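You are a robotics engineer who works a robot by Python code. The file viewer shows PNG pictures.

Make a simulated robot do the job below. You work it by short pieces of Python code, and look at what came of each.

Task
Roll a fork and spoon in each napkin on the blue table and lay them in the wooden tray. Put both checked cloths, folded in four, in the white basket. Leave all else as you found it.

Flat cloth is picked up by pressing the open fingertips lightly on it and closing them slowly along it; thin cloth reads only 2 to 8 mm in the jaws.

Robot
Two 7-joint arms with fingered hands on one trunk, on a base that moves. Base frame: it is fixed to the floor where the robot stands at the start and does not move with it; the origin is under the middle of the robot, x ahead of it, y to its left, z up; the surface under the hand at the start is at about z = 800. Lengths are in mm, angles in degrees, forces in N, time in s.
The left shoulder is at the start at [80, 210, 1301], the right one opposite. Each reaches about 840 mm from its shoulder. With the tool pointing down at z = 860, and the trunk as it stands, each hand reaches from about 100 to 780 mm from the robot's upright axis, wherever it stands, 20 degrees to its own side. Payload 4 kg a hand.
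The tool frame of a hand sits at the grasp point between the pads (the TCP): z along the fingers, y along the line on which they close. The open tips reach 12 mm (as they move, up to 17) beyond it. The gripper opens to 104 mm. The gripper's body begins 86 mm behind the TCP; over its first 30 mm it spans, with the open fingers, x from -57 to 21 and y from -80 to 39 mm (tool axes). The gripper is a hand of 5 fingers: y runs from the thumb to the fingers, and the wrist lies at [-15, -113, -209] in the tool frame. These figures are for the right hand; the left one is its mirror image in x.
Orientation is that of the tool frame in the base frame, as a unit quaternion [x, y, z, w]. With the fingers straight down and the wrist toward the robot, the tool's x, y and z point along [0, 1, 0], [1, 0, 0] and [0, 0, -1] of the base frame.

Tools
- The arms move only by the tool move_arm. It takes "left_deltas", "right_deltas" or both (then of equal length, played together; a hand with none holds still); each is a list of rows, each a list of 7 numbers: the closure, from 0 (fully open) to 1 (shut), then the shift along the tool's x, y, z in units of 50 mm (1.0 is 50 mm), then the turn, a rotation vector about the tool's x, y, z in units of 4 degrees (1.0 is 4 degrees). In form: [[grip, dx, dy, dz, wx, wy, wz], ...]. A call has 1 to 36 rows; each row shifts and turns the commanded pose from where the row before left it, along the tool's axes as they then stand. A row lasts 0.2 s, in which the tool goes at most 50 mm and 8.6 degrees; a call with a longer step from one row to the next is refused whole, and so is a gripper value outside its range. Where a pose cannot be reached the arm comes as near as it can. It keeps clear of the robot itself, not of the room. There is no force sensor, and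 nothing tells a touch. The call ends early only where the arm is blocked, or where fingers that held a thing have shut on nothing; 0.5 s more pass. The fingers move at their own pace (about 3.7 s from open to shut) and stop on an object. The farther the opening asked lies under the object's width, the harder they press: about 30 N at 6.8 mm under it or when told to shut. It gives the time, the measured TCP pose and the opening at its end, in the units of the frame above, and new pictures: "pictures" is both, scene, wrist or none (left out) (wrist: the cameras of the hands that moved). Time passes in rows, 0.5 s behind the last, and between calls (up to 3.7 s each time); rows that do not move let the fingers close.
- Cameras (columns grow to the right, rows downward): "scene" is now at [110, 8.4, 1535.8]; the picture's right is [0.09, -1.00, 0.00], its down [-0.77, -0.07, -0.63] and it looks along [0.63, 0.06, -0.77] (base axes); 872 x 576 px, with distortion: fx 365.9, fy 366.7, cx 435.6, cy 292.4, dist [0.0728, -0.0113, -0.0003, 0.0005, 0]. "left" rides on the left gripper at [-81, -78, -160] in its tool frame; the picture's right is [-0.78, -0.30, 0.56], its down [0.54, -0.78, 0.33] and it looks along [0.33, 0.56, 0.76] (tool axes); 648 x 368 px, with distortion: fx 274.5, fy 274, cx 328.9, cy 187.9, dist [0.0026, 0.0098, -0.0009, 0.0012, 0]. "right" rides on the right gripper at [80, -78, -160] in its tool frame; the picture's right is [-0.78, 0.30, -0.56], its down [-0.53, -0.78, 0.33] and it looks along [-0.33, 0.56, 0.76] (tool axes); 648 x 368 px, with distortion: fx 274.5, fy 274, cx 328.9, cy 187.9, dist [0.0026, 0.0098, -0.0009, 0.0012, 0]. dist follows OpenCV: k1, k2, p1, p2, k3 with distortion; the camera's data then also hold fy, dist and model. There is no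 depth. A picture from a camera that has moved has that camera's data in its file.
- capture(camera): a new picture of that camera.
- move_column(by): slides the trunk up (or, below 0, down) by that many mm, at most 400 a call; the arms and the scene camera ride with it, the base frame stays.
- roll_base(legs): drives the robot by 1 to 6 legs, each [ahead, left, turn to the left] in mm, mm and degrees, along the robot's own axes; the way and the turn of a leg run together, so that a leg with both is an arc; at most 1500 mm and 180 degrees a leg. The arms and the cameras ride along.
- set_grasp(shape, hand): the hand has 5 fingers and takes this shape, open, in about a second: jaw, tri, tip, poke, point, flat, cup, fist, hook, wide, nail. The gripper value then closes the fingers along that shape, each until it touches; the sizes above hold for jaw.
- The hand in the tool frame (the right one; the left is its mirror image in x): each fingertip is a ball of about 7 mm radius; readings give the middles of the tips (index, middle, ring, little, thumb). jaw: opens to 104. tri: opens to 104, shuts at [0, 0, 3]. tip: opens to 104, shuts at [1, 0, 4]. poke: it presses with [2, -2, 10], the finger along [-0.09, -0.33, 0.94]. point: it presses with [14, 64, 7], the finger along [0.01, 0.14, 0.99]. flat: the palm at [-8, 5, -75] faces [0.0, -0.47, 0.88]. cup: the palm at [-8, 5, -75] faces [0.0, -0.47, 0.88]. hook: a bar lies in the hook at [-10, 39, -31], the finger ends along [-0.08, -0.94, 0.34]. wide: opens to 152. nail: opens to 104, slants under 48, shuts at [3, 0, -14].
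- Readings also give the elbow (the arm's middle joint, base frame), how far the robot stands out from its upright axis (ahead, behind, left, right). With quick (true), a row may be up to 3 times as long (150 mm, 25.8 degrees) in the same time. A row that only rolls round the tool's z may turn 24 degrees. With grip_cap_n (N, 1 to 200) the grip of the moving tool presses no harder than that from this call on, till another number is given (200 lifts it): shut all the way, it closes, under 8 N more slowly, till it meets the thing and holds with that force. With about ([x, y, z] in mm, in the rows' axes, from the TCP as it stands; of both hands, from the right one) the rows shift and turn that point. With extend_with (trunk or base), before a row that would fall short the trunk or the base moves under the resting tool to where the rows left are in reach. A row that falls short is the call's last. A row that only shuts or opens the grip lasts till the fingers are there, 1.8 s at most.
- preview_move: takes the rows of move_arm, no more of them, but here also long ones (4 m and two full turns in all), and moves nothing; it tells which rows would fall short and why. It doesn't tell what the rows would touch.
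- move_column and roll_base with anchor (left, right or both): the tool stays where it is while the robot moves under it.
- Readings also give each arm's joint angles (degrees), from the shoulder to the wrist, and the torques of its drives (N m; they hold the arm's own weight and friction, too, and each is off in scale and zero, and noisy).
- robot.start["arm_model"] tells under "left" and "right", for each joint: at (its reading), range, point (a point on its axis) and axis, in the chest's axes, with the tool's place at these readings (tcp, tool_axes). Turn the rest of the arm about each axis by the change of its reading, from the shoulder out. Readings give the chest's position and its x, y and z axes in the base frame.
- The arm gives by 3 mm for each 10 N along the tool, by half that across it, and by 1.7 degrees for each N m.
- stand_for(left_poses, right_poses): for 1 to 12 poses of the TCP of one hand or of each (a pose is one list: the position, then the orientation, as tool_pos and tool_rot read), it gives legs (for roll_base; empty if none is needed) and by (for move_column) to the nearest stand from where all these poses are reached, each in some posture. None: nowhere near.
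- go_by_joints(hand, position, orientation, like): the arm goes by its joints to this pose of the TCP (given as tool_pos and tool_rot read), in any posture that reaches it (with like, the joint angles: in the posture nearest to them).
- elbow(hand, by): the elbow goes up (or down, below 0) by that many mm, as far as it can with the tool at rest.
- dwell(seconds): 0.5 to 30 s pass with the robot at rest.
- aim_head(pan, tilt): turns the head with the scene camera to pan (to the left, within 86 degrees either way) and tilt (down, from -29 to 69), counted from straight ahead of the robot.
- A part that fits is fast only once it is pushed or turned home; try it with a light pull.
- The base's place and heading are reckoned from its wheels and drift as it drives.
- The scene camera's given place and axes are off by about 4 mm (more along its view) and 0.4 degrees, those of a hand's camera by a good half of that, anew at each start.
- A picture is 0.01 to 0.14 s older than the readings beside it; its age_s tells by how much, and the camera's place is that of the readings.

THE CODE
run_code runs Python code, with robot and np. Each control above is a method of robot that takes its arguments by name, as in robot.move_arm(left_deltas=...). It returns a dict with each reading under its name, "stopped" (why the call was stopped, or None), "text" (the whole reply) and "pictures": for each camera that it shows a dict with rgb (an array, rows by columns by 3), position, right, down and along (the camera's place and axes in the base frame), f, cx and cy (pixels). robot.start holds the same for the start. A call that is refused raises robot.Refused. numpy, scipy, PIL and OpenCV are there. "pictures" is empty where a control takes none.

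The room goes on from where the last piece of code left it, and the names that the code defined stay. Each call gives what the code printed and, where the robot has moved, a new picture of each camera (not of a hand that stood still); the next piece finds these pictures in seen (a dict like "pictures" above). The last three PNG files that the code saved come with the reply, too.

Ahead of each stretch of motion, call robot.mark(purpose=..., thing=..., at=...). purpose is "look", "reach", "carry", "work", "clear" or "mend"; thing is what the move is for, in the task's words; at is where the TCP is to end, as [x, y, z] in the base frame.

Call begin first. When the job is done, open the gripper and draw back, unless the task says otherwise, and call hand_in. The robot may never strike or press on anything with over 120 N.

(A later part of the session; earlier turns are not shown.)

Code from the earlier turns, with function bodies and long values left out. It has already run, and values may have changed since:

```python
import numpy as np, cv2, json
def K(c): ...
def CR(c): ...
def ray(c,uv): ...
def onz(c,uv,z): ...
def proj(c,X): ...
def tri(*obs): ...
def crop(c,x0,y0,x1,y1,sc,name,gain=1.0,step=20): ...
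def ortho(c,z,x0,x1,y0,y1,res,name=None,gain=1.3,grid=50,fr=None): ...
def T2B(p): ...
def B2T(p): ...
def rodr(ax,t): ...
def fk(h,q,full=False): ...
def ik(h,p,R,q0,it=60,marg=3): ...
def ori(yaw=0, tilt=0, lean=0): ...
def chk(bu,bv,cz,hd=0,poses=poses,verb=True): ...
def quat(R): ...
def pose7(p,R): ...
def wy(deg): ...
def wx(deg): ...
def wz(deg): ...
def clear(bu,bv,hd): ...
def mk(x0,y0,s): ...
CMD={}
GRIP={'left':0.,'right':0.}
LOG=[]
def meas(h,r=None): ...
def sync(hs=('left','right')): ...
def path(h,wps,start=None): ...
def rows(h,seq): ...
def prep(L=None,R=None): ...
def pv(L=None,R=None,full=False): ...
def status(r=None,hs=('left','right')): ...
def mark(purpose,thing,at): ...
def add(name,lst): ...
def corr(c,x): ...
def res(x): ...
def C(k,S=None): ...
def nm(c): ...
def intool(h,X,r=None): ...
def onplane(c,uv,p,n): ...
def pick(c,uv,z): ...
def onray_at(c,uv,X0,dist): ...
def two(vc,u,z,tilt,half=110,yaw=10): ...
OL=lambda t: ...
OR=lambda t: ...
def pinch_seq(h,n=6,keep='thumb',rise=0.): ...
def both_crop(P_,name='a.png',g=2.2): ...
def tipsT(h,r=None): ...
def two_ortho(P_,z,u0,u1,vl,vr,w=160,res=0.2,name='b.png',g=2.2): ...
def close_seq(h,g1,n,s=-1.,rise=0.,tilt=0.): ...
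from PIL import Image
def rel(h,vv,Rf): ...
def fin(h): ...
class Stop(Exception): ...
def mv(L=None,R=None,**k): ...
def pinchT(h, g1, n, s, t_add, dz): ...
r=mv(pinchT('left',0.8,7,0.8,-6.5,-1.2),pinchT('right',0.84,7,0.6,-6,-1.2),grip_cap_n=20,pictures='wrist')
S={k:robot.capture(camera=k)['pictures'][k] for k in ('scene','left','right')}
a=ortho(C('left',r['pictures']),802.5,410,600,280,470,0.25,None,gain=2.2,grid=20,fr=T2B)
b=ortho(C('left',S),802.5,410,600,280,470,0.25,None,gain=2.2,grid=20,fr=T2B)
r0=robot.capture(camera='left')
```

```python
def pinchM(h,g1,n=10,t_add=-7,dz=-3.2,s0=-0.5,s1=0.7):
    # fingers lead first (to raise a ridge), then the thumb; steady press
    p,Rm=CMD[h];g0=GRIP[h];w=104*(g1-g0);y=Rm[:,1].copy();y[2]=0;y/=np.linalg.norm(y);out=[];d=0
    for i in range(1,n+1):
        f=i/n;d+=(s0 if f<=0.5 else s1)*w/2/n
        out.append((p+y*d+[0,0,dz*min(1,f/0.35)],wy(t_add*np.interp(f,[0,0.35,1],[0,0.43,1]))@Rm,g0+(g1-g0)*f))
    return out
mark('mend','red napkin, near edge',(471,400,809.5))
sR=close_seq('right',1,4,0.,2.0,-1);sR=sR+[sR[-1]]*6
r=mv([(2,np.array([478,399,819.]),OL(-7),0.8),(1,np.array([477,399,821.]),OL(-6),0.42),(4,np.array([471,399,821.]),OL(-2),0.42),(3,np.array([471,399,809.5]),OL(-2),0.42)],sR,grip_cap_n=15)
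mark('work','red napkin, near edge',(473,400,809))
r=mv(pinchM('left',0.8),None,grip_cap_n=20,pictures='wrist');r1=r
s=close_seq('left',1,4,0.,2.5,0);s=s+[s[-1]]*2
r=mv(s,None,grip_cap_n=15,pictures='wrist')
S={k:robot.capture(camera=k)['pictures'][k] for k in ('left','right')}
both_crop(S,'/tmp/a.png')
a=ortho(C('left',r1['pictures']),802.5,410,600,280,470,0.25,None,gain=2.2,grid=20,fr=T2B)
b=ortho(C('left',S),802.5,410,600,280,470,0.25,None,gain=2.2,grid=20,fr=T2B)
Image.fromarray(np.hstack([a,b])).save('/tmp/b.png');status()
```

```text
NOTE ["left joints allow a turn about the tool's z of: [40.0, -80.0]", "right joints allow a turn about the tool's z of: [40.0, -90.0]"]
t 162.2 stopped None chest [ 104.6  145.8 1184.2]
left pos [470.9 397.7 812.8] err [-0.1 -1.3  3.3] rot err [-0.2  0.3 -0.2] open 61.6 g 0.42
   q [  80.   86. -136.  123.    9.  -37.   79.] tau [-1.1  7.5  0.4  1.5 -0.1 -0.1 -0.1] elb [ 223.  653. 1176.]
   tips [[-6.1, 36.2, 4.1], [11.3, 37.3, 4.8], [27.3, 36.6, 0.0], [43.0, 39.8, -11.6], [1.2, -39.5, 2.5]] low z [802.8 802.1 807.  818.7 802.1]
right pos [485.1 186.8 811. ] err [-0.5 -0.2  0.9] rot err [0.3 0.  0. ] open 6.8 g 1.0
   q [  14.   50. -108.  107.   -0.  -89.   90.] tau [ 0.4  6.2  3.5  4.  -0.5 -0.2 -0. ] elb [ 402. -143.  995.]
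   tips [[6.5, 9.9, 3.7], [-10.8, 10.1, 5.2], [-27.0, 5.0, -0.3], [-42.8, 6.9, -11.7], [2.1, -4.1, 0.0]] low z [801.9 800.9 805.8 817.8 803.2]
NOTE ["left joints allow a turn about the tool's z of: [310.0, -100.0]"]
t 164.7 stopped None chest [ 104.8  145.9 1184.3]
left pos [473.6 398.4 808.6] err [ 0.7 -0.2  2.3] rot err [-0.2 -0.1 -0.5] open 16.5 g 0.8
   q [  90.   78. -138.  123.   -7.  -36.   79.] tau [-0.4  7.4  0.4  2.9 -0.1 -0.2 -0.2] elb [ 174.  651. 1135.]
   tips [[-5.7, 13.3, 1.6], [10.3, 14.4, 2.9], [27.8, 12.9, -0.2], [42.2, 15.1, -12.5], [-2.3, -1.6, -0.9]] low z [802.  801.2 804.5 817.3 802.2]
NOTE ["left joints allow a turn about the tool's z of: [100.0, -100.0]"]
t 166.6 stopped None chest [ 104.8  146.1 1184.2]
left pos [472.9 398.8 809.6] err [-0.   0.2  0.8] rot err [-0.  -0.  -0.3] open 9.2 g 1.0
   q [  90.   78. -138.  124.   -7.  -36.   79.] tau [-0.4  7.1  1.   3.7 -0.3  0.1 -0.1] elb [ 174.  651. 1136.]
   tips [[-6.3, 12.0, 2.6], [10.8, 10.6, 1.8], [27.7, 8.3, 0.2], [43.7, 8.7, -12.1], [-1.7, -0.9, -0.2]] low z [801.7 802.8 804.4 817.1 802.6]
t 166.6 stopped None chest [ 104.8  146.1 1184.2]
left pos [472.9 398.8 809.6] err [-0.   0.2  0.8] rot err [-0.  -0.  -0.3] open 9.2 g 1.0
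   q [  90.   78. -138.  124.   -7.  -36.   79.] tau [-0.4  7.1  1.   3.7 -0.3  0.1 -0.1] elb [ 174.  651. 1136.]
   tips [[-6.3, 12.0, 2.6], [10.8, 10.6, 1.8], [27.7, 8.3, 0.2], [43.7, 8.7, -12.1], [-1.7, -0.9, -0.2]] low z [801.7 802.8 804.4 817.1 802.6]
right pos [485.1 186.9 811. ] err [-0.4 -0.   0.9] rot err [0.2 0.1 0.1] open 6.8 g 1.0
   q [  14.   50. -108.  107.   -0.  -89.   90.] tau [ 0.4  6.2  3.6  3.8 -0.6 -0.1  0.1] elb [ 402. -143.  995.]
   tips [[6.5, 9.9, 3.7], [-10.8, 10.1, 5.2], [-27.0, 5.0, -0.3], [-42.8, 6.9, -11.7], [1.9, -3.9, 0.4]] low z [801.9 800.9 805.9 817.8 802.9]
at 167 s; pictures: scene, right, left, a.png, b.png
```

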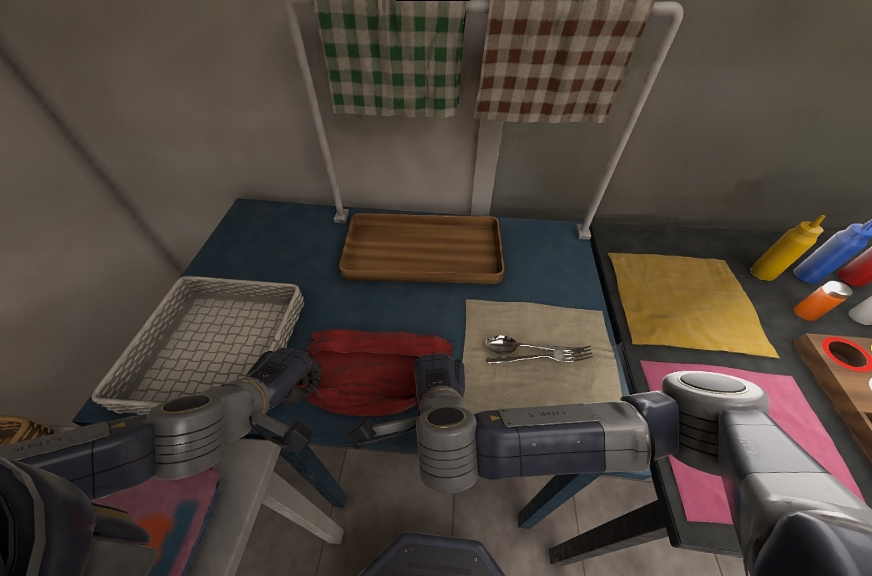

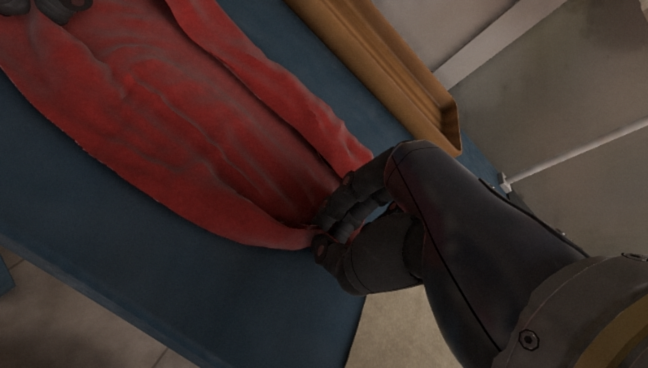

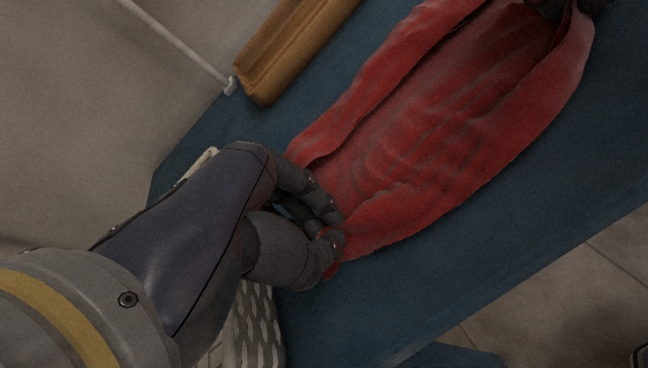

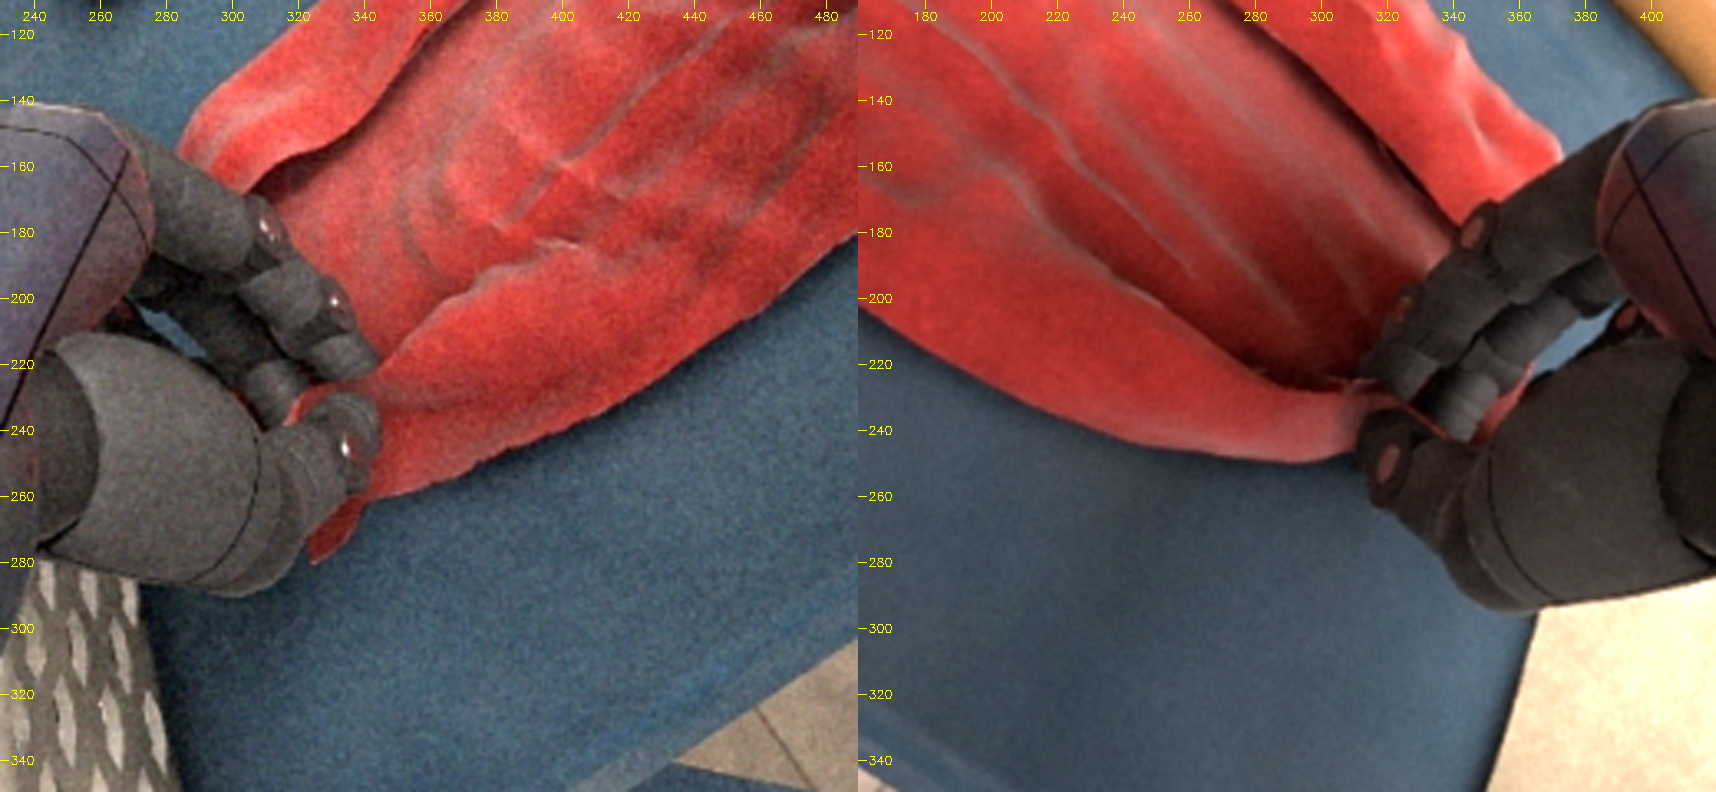

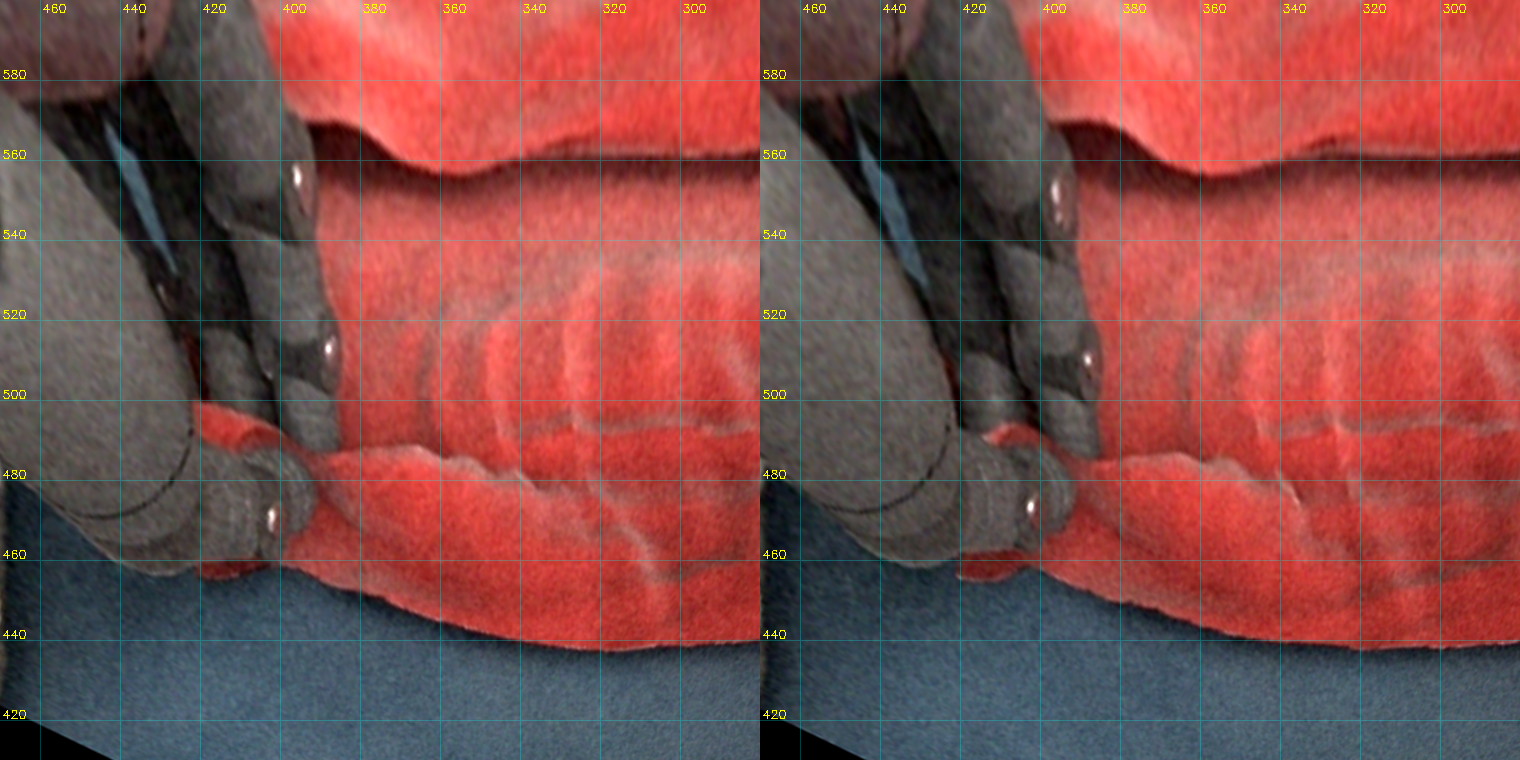

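```python
def arc(h,pts,n,Rf):
    # smooth path through pts=(u,v,z,tilt) from the present pose
    from scipy.interpolate import PchipInterpolator as PI
    p,Rm=CMD[h];pts=np.array(pts,float)
    d=np.r_[0,np.cumsum(np.linalg.norm(np.diff(pts[:,:3],axis=0),axis=1))];f=PI(d,pts)
    x=np.linspace(0,1,n+1)[1:];s=0.5*x+0.5*(3*x**2-2*x**3)
    return [(f(t*d[-1])[:3],Rf(f(t*d[-1])[3]),GRIP[h]) for t in s]
L=arc('left',[(472.9,398.6,808.8,-9),(480,399,824,-6),(515,401,852,3),(565,402,862,14),(600,402,850,22),(618,402,836,26)],15,OL)
R=arc('right',[(485.5,187,810.1,-10),(491,186.5,824,-6),(521,184,850,3),(566,183,858,14),(598,183,848,22),(614,183,836,26)],15,OR)
pv(L,R)
```

```text
left_deltas 15 max step 14.8 3.1
right_deltas 15 max step 13.3 3.1
every row is in reach
left fingertips at the last pose, as now bent (base frame): [[706.0, 221.0, 829.0], [712.0, 237.0, 829.0], [718.0, 253.0, 830.0], [731.0, 265.0, 839.0], [699.0, 230.0, 837.0]]
right fingertips at the last pose, as now bent (base frame): [[648.0, 27.0, 829.0], [647.0, 10.0, 828.0], [642.0, -7.0, 832.0], [647.0, -25.0, 841.0], [636.0, 22.0, 837.0]]
at 167 s; pictures: scene
```

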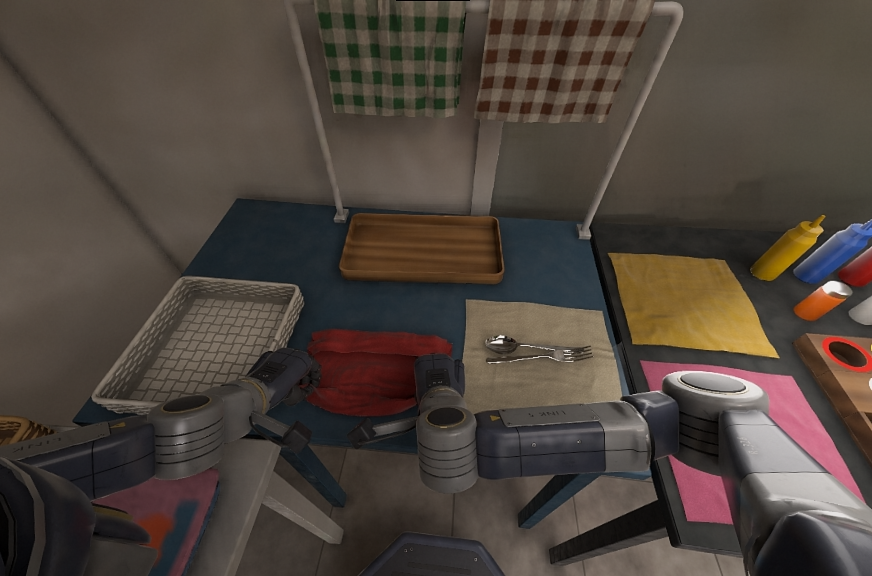

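```python
mark('work','red napkin, second turn',(618,402,836))
r=mv(L,R,grip_cap_n=15,pictures='both')
P_=r['pictures']
ortho(C('scene',P_),815,480,760,100,480,0.35,'/tmp/b.png',gain=1.8,grid=50,fr=T2B)
im=np.vstack([crop(P_['left'],200,0,648,368,2.2,None,2.0),crop(P_['right'],0,0,448,368,2.2,None,2.0)]);Image.fromarray(im).save('/tmp/a.png')
```

```text
NOTE ["left joints allow a turn about the tool's z of: [80.0, -120.0]", "right joints allow a turn about the tool's z of: [70.0, -90.0]"]
t 170.7 stopped None chest [ 107.3  146.4 1184.8]
left pos [618.5 401.6 835.3] err [ 0.5 -0.4 -0.7] rot err [-0.2  0.1  0.1] open 7.8 g 1.0
   q [  49.   84. -106.   77.   88.  -61.   20.] tau [ 0.2 12.2  2.4  1.1 -0.1  0.5 -0. ] elb [ 367.  592. 1160.]
   tips [[-6.2, 12.3, 3.9], [10.8, 10.6, 1.8], [27.9, 7.5, 0.3], [43.4, 9.2, -12.3], [-1.3, -0.9, -0.5]] low z [820.  821.2 822.6 831.9 829.2]
right pos [614.3 183.2 836. ] err [0.3 0.2 0. ] rot err [-0.1 -0.2  0.1] open 6.5 g 1.0
   q [  4.  64. -74.  65.  54. -82.  47.] tau [ 0.1 11.8  4.5  3.4 -0.1  0.3  0.1] elb [ 446. -108. 1050.]
   tips [[6.5, 9.9, 3.7], [-9.9, 8.1, 4.2], [-27.7, 4.4, -0.2], [-42.8, 6.9, -11.7], [1.9, -3.9, 0.4]] low z [821.9 821.  825.2 833.4 830.5]
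at 171 s; pictures: scene, right, left, b.png, a.png
```

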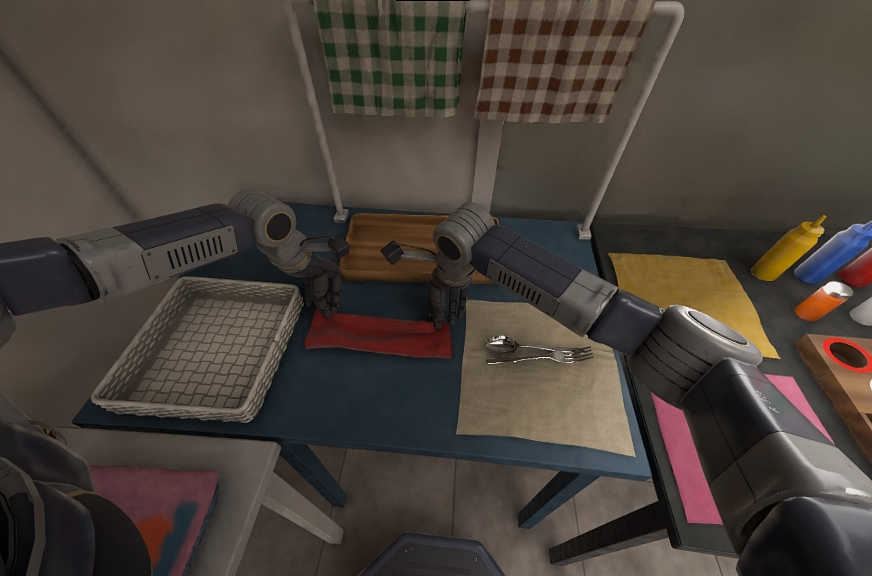

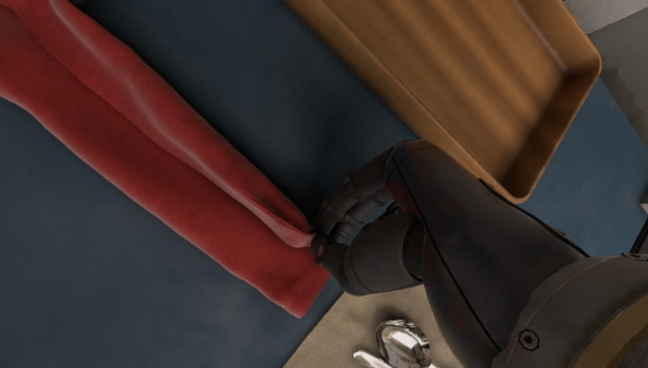

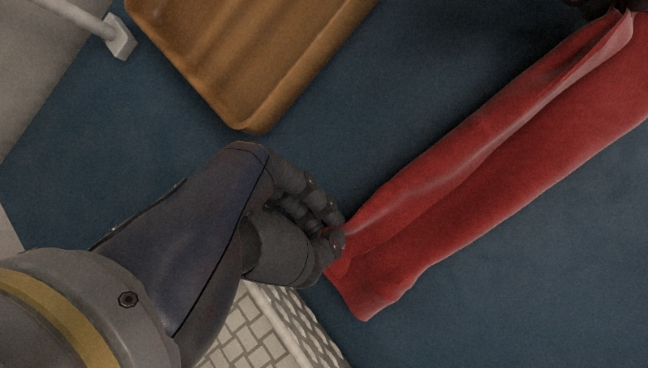

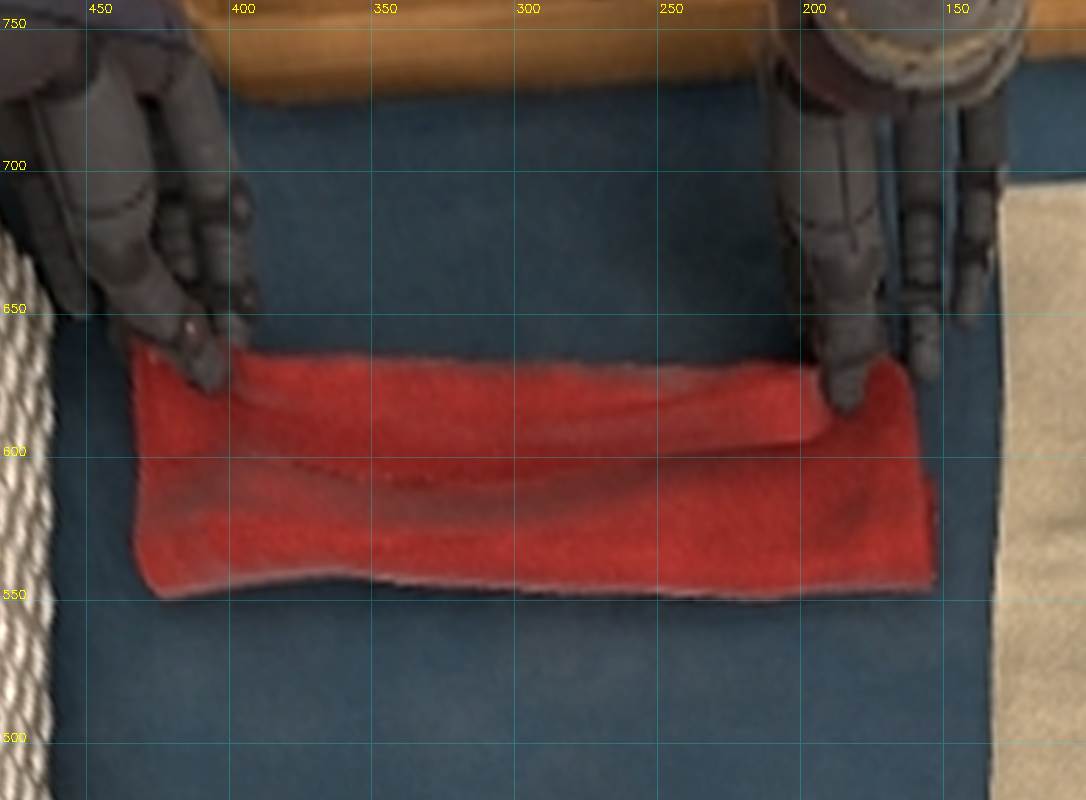

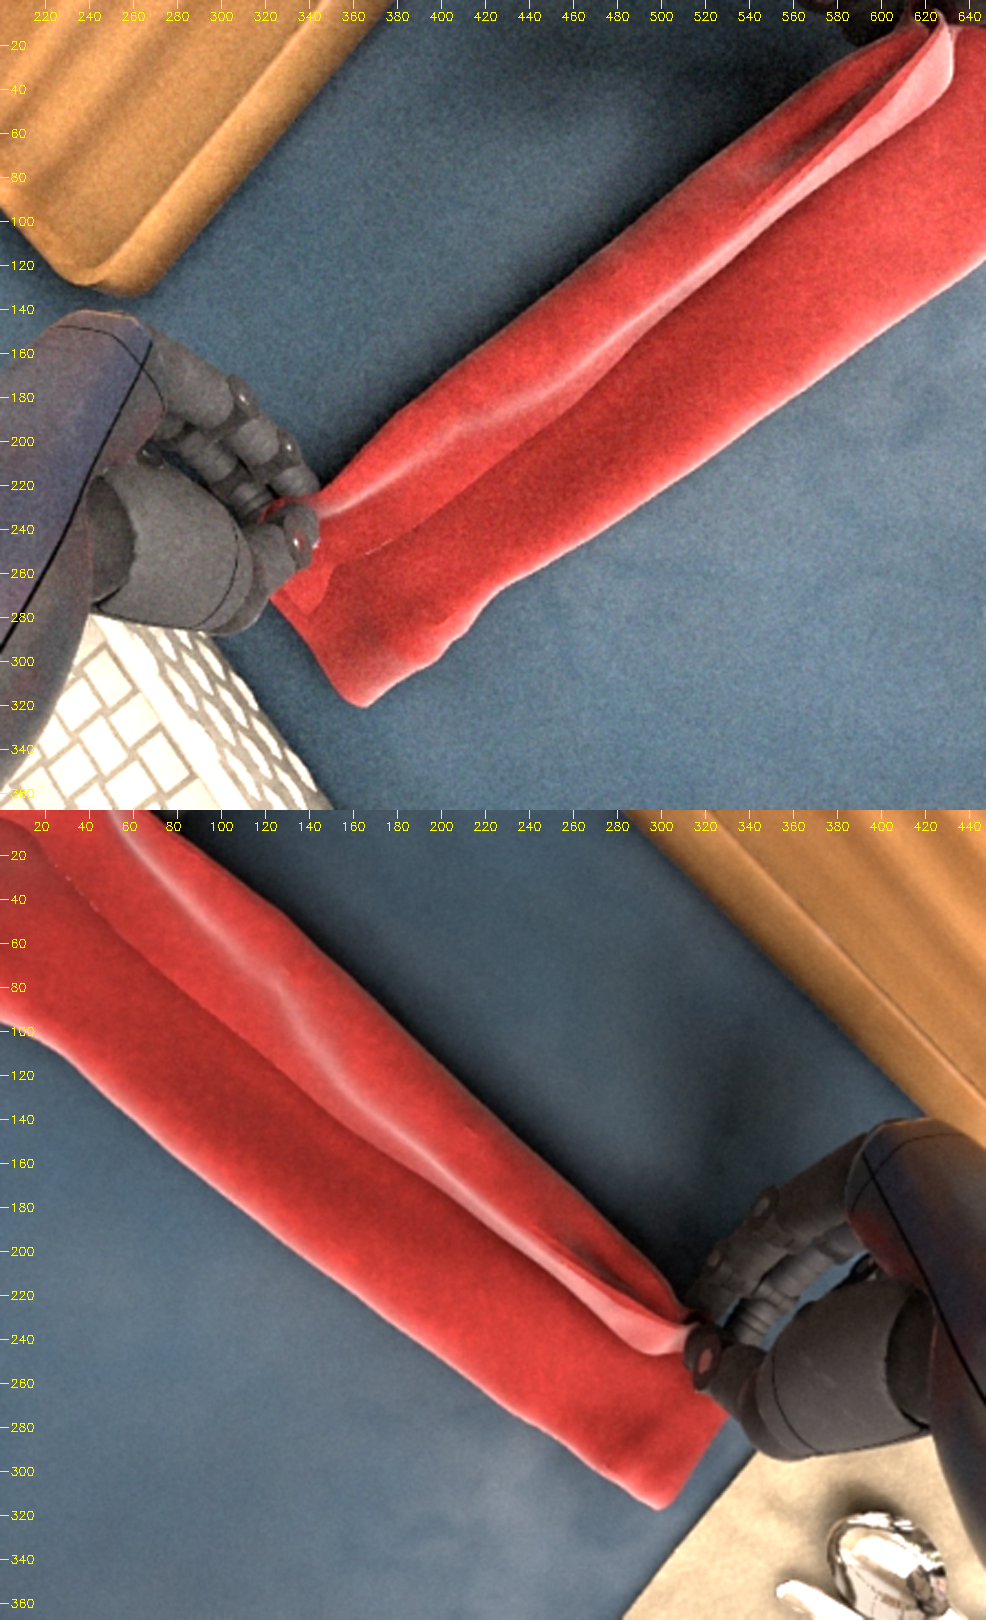

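```python
def seq(h,v,Rf):
    return [(4,np.array([626,v,817.]),Rf(20),1.),(3,np.array([638,v,816.]),Rf(6),0.72),(4,np.array([672,v,819.]),Rf(0),0.7),(3,np.array([672,v,868.]),Rf(0),0.6)]
L=seq('left',402,OL);R=seq('right',184,OR)
pv(L,R)
S_,kw=prep(L,R)
for p,Rm,g in S_['left']:
    w=104*(1-g)/2+7
    print(p.round(),round(g,2),'thumb',(p+Rm@[0,-w,3]-[0,0,7]).round(),'finger',(p+Rm@[0,w,4]-[0,0,7]).round())
```

```text
left_deltas 14 max step 23.3 5.7
right_deltas 14 max step 23.3 5.7
every row is in reach
left fingertips at the last pose, as now bent (base frame): [[761.0, 207.0, 864.0], [766.0, 223.0, 866.0], [771.0, 240.0, 868.0], [779.0, 252.0, 880.0], [751.0, 217.0, 868.0]]
right fingertips at the last pose, as now bent (base frame): [[707.0, 12.0, 865.0], [705.0, -5.0, 865.0], [698.0, -21.0, 869.0], [700.0, -38.0, 881.0], [693.0, 8.0, 868.0]]
[619. 402. 833.] 1.0 thumb [611. 403. 826.] finger [623. 401. 820.]
[621. 402. 827.] 1.0 thumb [613. 403. 820.] finger [625. 401. 813.]
[623. 402. 820.] 1.0 thumb [616. 403. 813.] finger [628. 401. 807.]
[626. 402. 817.] 1.0 thumb [618. 403. 810.] finger [631. 401. 804.]
[629. 402. 816.] 0.91 thumb [617. 404. 810.] finger [639. 400. 802.]
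[633. 402. 816.] 0.81 thumb [616. 405. 809.] finger [649. 399. 802.]
[638. 402. 816.] 0.72 thumb [617. 406. 808.] finger [659. 398. 803.]
[646. 402. 816.] 0.71 thumb [625. 406. 808.] finger [668. 398. 804.]
[658. 402. 817.] 0.71 thumb [636. 406. 807.] finger [679. 398. 805.]
[668. 402. 818.] 0.7 thumb [646. 406. 808.] finger [690. 398. 806.]
[672. 402. 819.] 0.7 thumb [650. 406. 809.] finger [694. 398. 808.]
[672. 402. 832.] 0.67 thumb [648. 406. 822.] finger [696. 398. 821.]
[672. 402. 856.] 0.63 thumb [646. 407. 846.] finger [698. 397. 845.]
[672. 402. 868.] 0.6 thumb [645. 407. 858.] finger [699. 397. 857.]
at 171 s; pictures: scene
```

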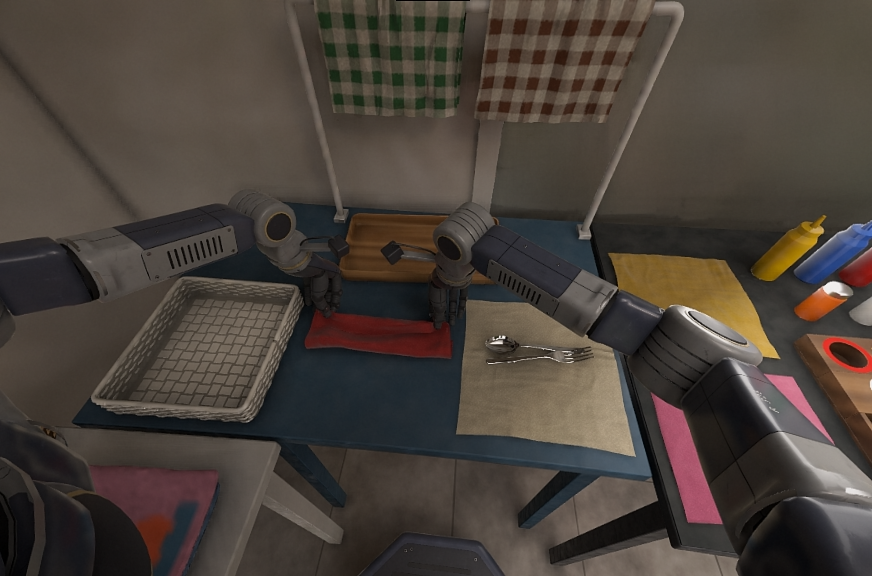

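```python
def seq(h,v,Rf):
    return [(4,np.array([626,v,817.]),Rf(20),1.),(3,np.array([638,v,815.]),Rf(4),0.72),(4,np.array([672,v,815.]),Rf(-3),0.7),(3,np.array([668,v,868.]),Rf(0),0.6)]
L=seq('left',402,OL);R=seq('right',184,OR)
mark('work','red napkin, second turn',(668,402,868))
r=mv(L,R,grip_cap_n=15,pictures='both')
P_=r['pictures']
ortho(C('scene',P_),812,480,760,100,480,0.35,'/tmp/b.png',gain=1.8,grid=50,fr=T2B)
im=np.vstack([crop(P_['left'],200,0,648,368,2.2,None,2.0),crop(P_['right'],0,0,448,368,2.2,None,2.0)]);Image.fromarray(im).save('/tmp/a.png')
```

```text
NOTE ["left joints allow a turn about the tool's z of: [10.0, -170.0]", "right joints allow a turn about the tool's z of: [90.0, -110.0]"]
t 174.1 stopped None chest [ 106.8  146.2 1184.1]
left pos [668.4 401.4 867.8] err [ 0.4 -0.6 -0.2] rot err [-0.2  0.1  0.1] open 40.5 g 0.6
   q [  58.   85. -107.   90.   62.  -41.   38.] tau [ 0.2 11.3  3.1  1.2 -0.4  0.7 -0. ] elb [ 332.  616. 1165.]
   tips [[-6.0, 27.7, 3.7], [10.9, 27.9, 3.7], [28.7, 28.5, 1.2], [42.8, 29.6, -12.0], [0.0, -28.3, 2.7]] low z [857.1 857.  859.5 872.6 858.1]
right pos [668.3 184.1 868.5] err [0.3 0.1 0.5] rot err [0.2 0.  0. ] open 40.8 g 0.6
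   q [  9.  65. -80.  77.  32. -72.  59.] tau [ 0.5 11.1  4.8  3.2 -0.6  0.4  0.1] elb [ 444. -130. 1054.]
   tips [[6.3, 28.4, 3.5], [-10.9, 28.0, 4.3], [-27.9, 28.4, -0.2], [-42.5, 30.1, -12.2], [0.2, -29.4, 3.4]] low z [858.  857.2 861.6 873.6 858.1]
at 174 s; pictures: scene, right, left, b.png, a.png
```

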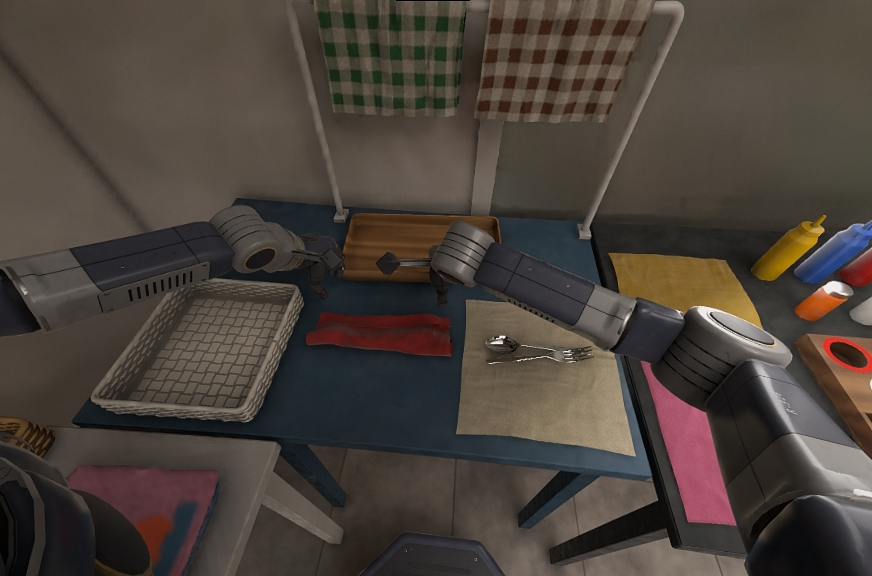

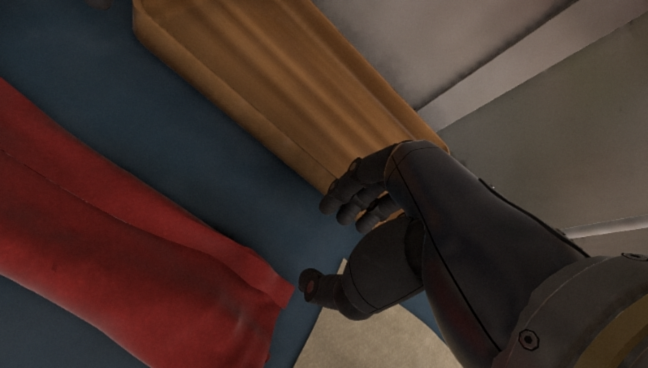

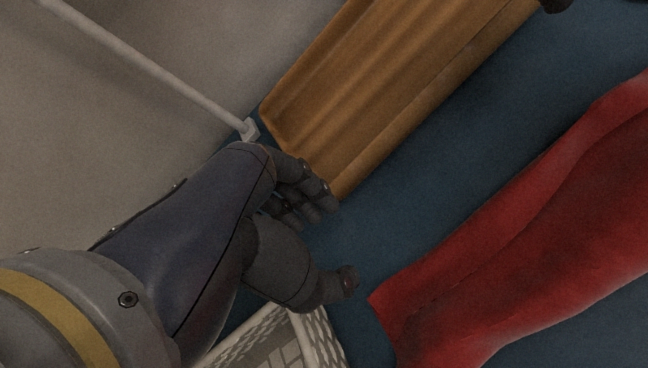

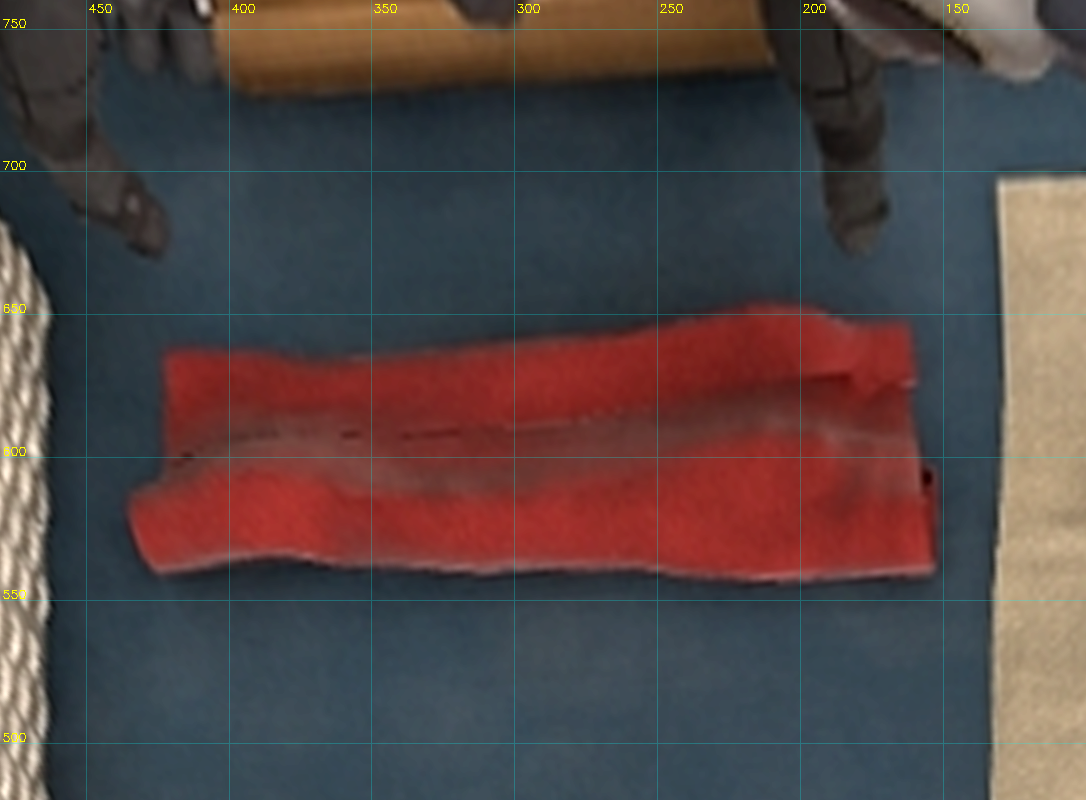

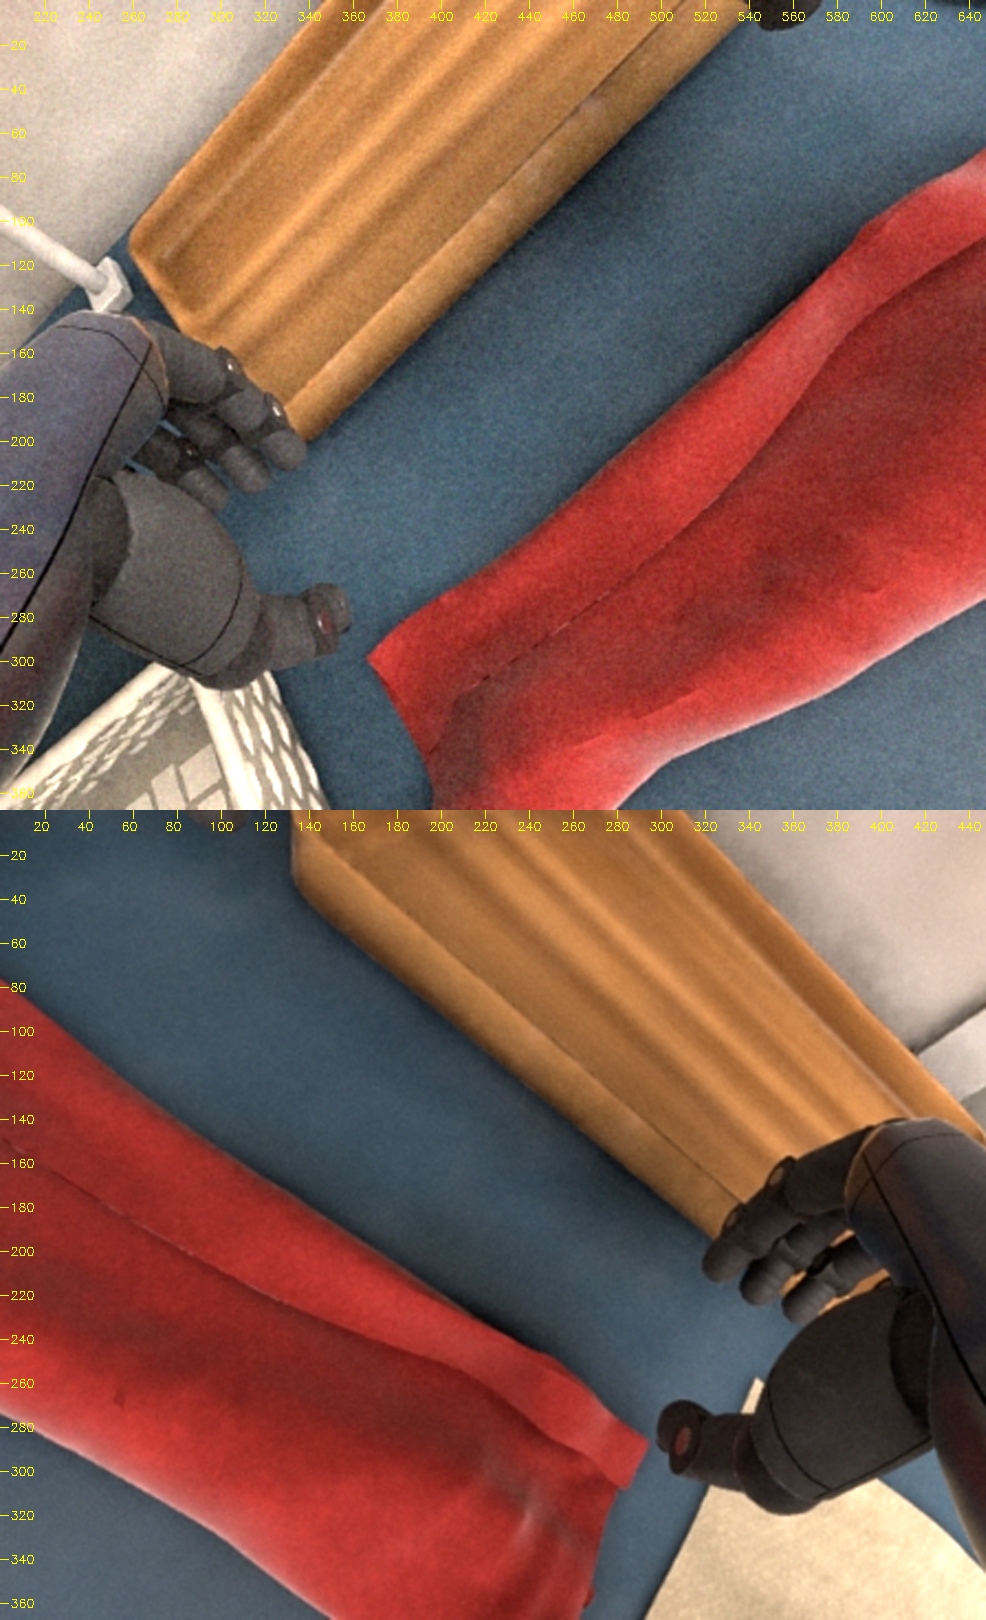

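```python
L=[(7,np.array([577,294,846.]),ori(0,-1),0.52),(4,np.array([576,294,811.5]),ori(0,-1),0.52)]
R=[(11,np.array([668,-113,850.]),OR(-1),0.54)]
pv(L,R)
print(chk(105,146,1184,0,[('left','tray',(895,243,822),ori(3,-25)),('left','tray',(895,243,822),ori(3,-15)),('left','over',(820,243,920),ori(3,-15)),('right','tray',(820,243,822),ori(3,-20))]))
a=ortho(C('scene',P_),835,700,980,30,460,0.4,'/tmp/a.png',gain=1.8,grid=20,fr=T2B)
a=np.hstack([ortho(C('left',P_),835,700,980,200,460,0.4,None,gain=1.8,grid=20,fr=T2B),ortho(C('right',P_),835,700,980,30,290,0.4,None,gain=1.8,grid=20,fr=T2B)]);Image.fromarray(a).save('/tmp/b.png')
```

```text
left_deltas 11 max step 30.2 2.1
right_deltas 11 max step 40.5 0.1
every row is in reach
left fingertips at the last pose, as now bent (base frame): [[658.0, 124.0, 808.0], [662.0, 141.0, 808.0], [667.0, 157.0, 812.0], [672.0, 171.0, 824.0], [605.0, 144.0, 808.0]]
right fingertips at the last pose, as now bent (base frame): [[645.0, -276.0, 847.0], [644.0, -293.0, 847.0], [644.0, -310.0, 851.0], [643.0, -325.0, 863.0], [588.0, -278.0, 847.0]]
left tray 0 [  2.  64. -79.  26.   5. -27.  75.] sw 576 elb [ 450.  385. 1051.]
left tray 0 [ -3.  70. -81.  15.  38. -28.  48.] sw 590 elb [ 464.  360. 1078.]
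left over 0 [ 19.  76. -88.  62.  32. -54.  63.] sw 494 elb [ 451.  469. 1113.]
right tray 0 [-19.  67. -81.  24.  13. -40.  77.] sw 578 elb [ 449.    5. 1063.]
[np.float64(0.12791132574768246), np.float64(0.24763698794820085), np.float64(0.03893182294775602), np.float64(0.018027761034829635)]
at 174 s; pictures: scene, a.png, b.png
```

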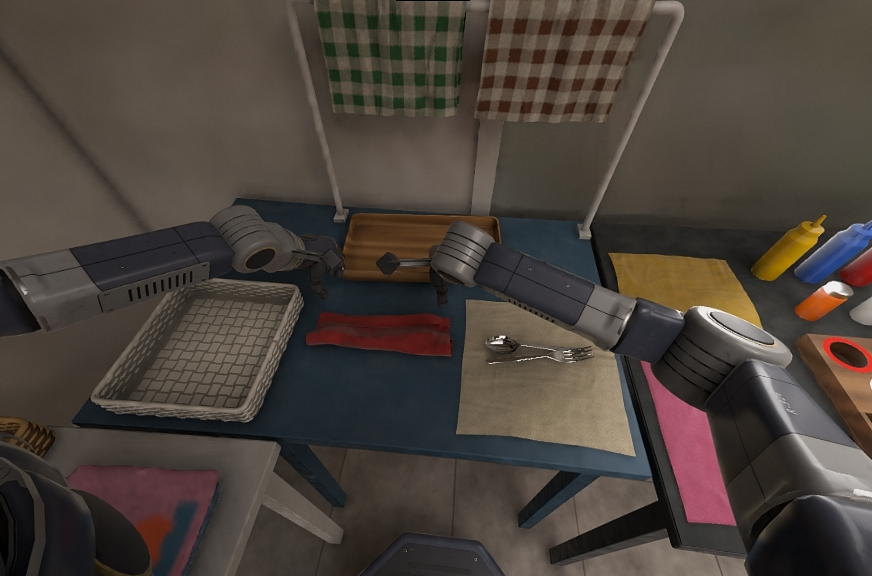

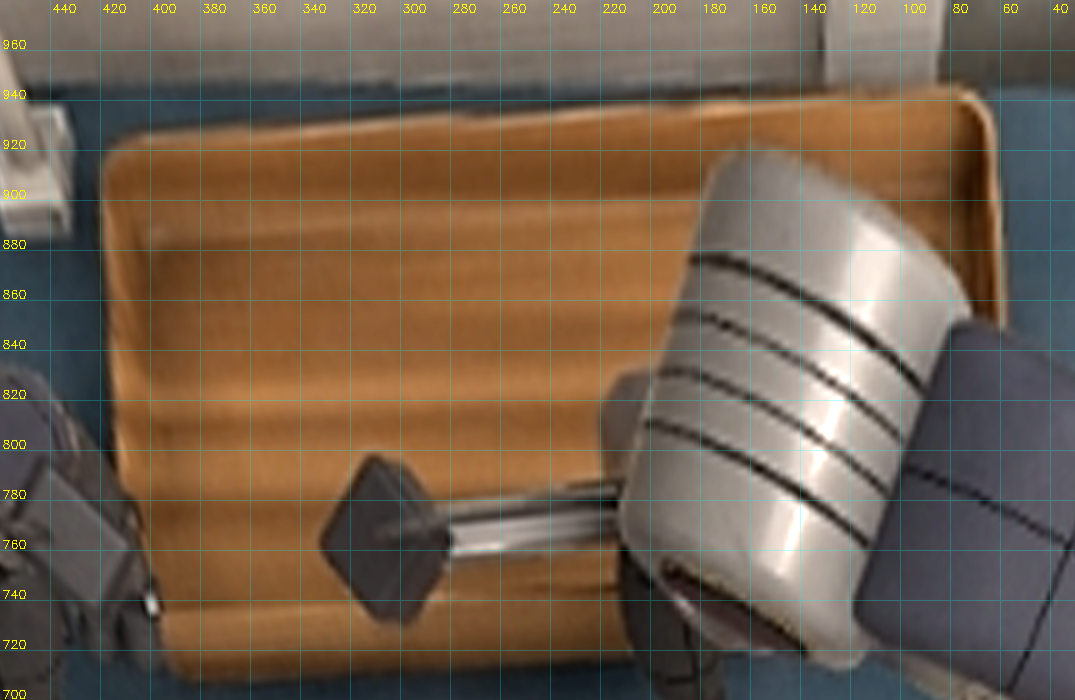

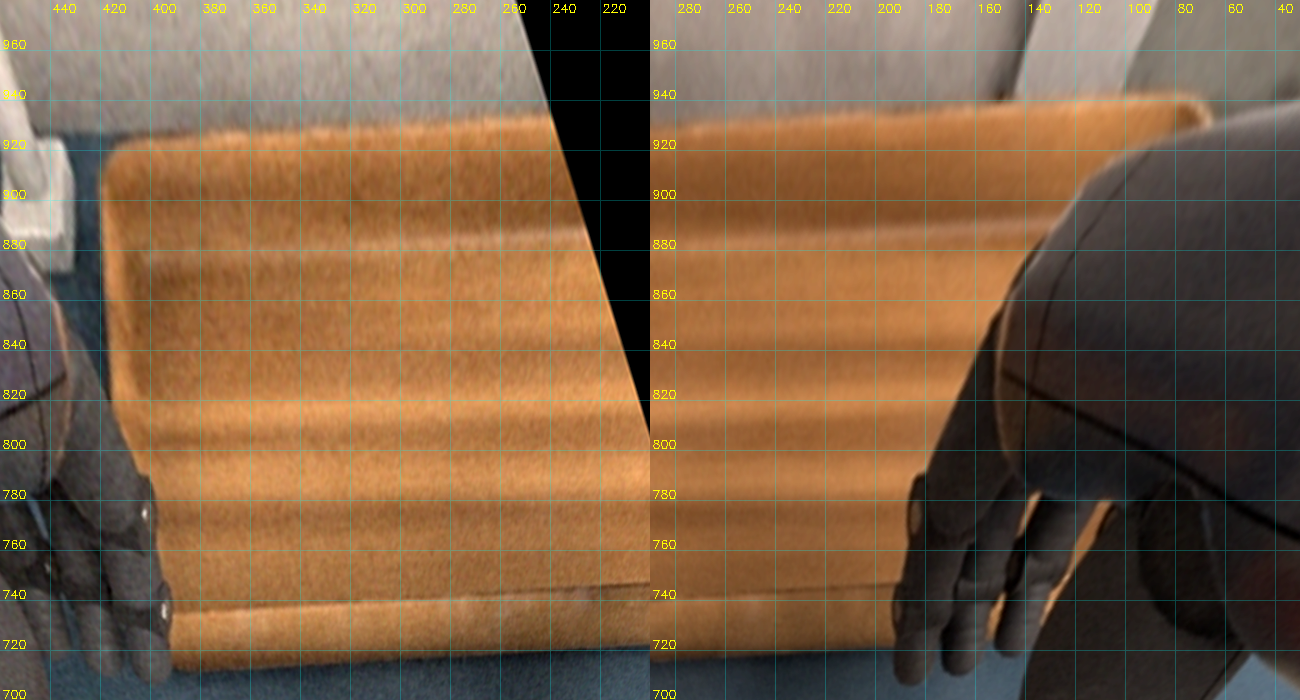

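```python
mark('reach','red napkin roll',(576,294,811.5))
r=mv(L,R,grip_cap_n=20,pictures='both')
P_=r['pictures']
crop(P_['left'],200,60,560,368,3.3,'/tmp/a.png',2.2)
ortho(C('right',P_),803,540,740,-180,140,0.3,'/tmp/b.png',gain=1.5,grid=20,fr=T2B)
```

```text
NOTE ["left joints allow a turn about the tool's z of: [50.0, -120.0]", "right joints allow a turn about the tool's z of: [170.0, -120.0]"]
t 176.7 stopped None chest [ 105.9  144.6 1184.5]
left pos [576.4 293.  813. ] err [ 0.4 -1.   1.5] rot err [-0.1 -0.1 -0.2] open 48.6 g 0.52
   q [  50.   70. -114.  108.   24.  -64.   80.] tau [-0.1  8.   1.8  2.6 -0.5 -0.  -0. ] elb [ 354.  584. 1088.]
   tips [[-6.1, 31.5, 3.1], [11.3, 31.2, 3.7], [28.2, 32.4, 0.1], [42.6, 34.4, -12.1], [0.3, -32.3, 3.0]] low z [803.5 802.9 806.5 818.7 802.4]
right pos [ 668.3 -114.8  849.4] err [ 0.3 -1.8 -0.6] rot err [ 0.1 -0.   0.2] open 47.0 g 0.54
   q [ 60.  62. -88.  89.  49. -55.  22.] tau [ 0.6  9.8  5.6  4.  -0.2  0.7  0.1] elb [ 296. -306. 1044.]
   tips [[5.6, 30.6, 4.4], [-11.6, 30.9, 3.4], [-28.5, 31.5, -0.1], [-42.1, 32.7, -12.2], [0.2, -31.6, 2.0]] low z [838.6 839.6 843.1 855.2 839.8]
at 177 s; pictures: scene, right, left, a.png, b.png
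```

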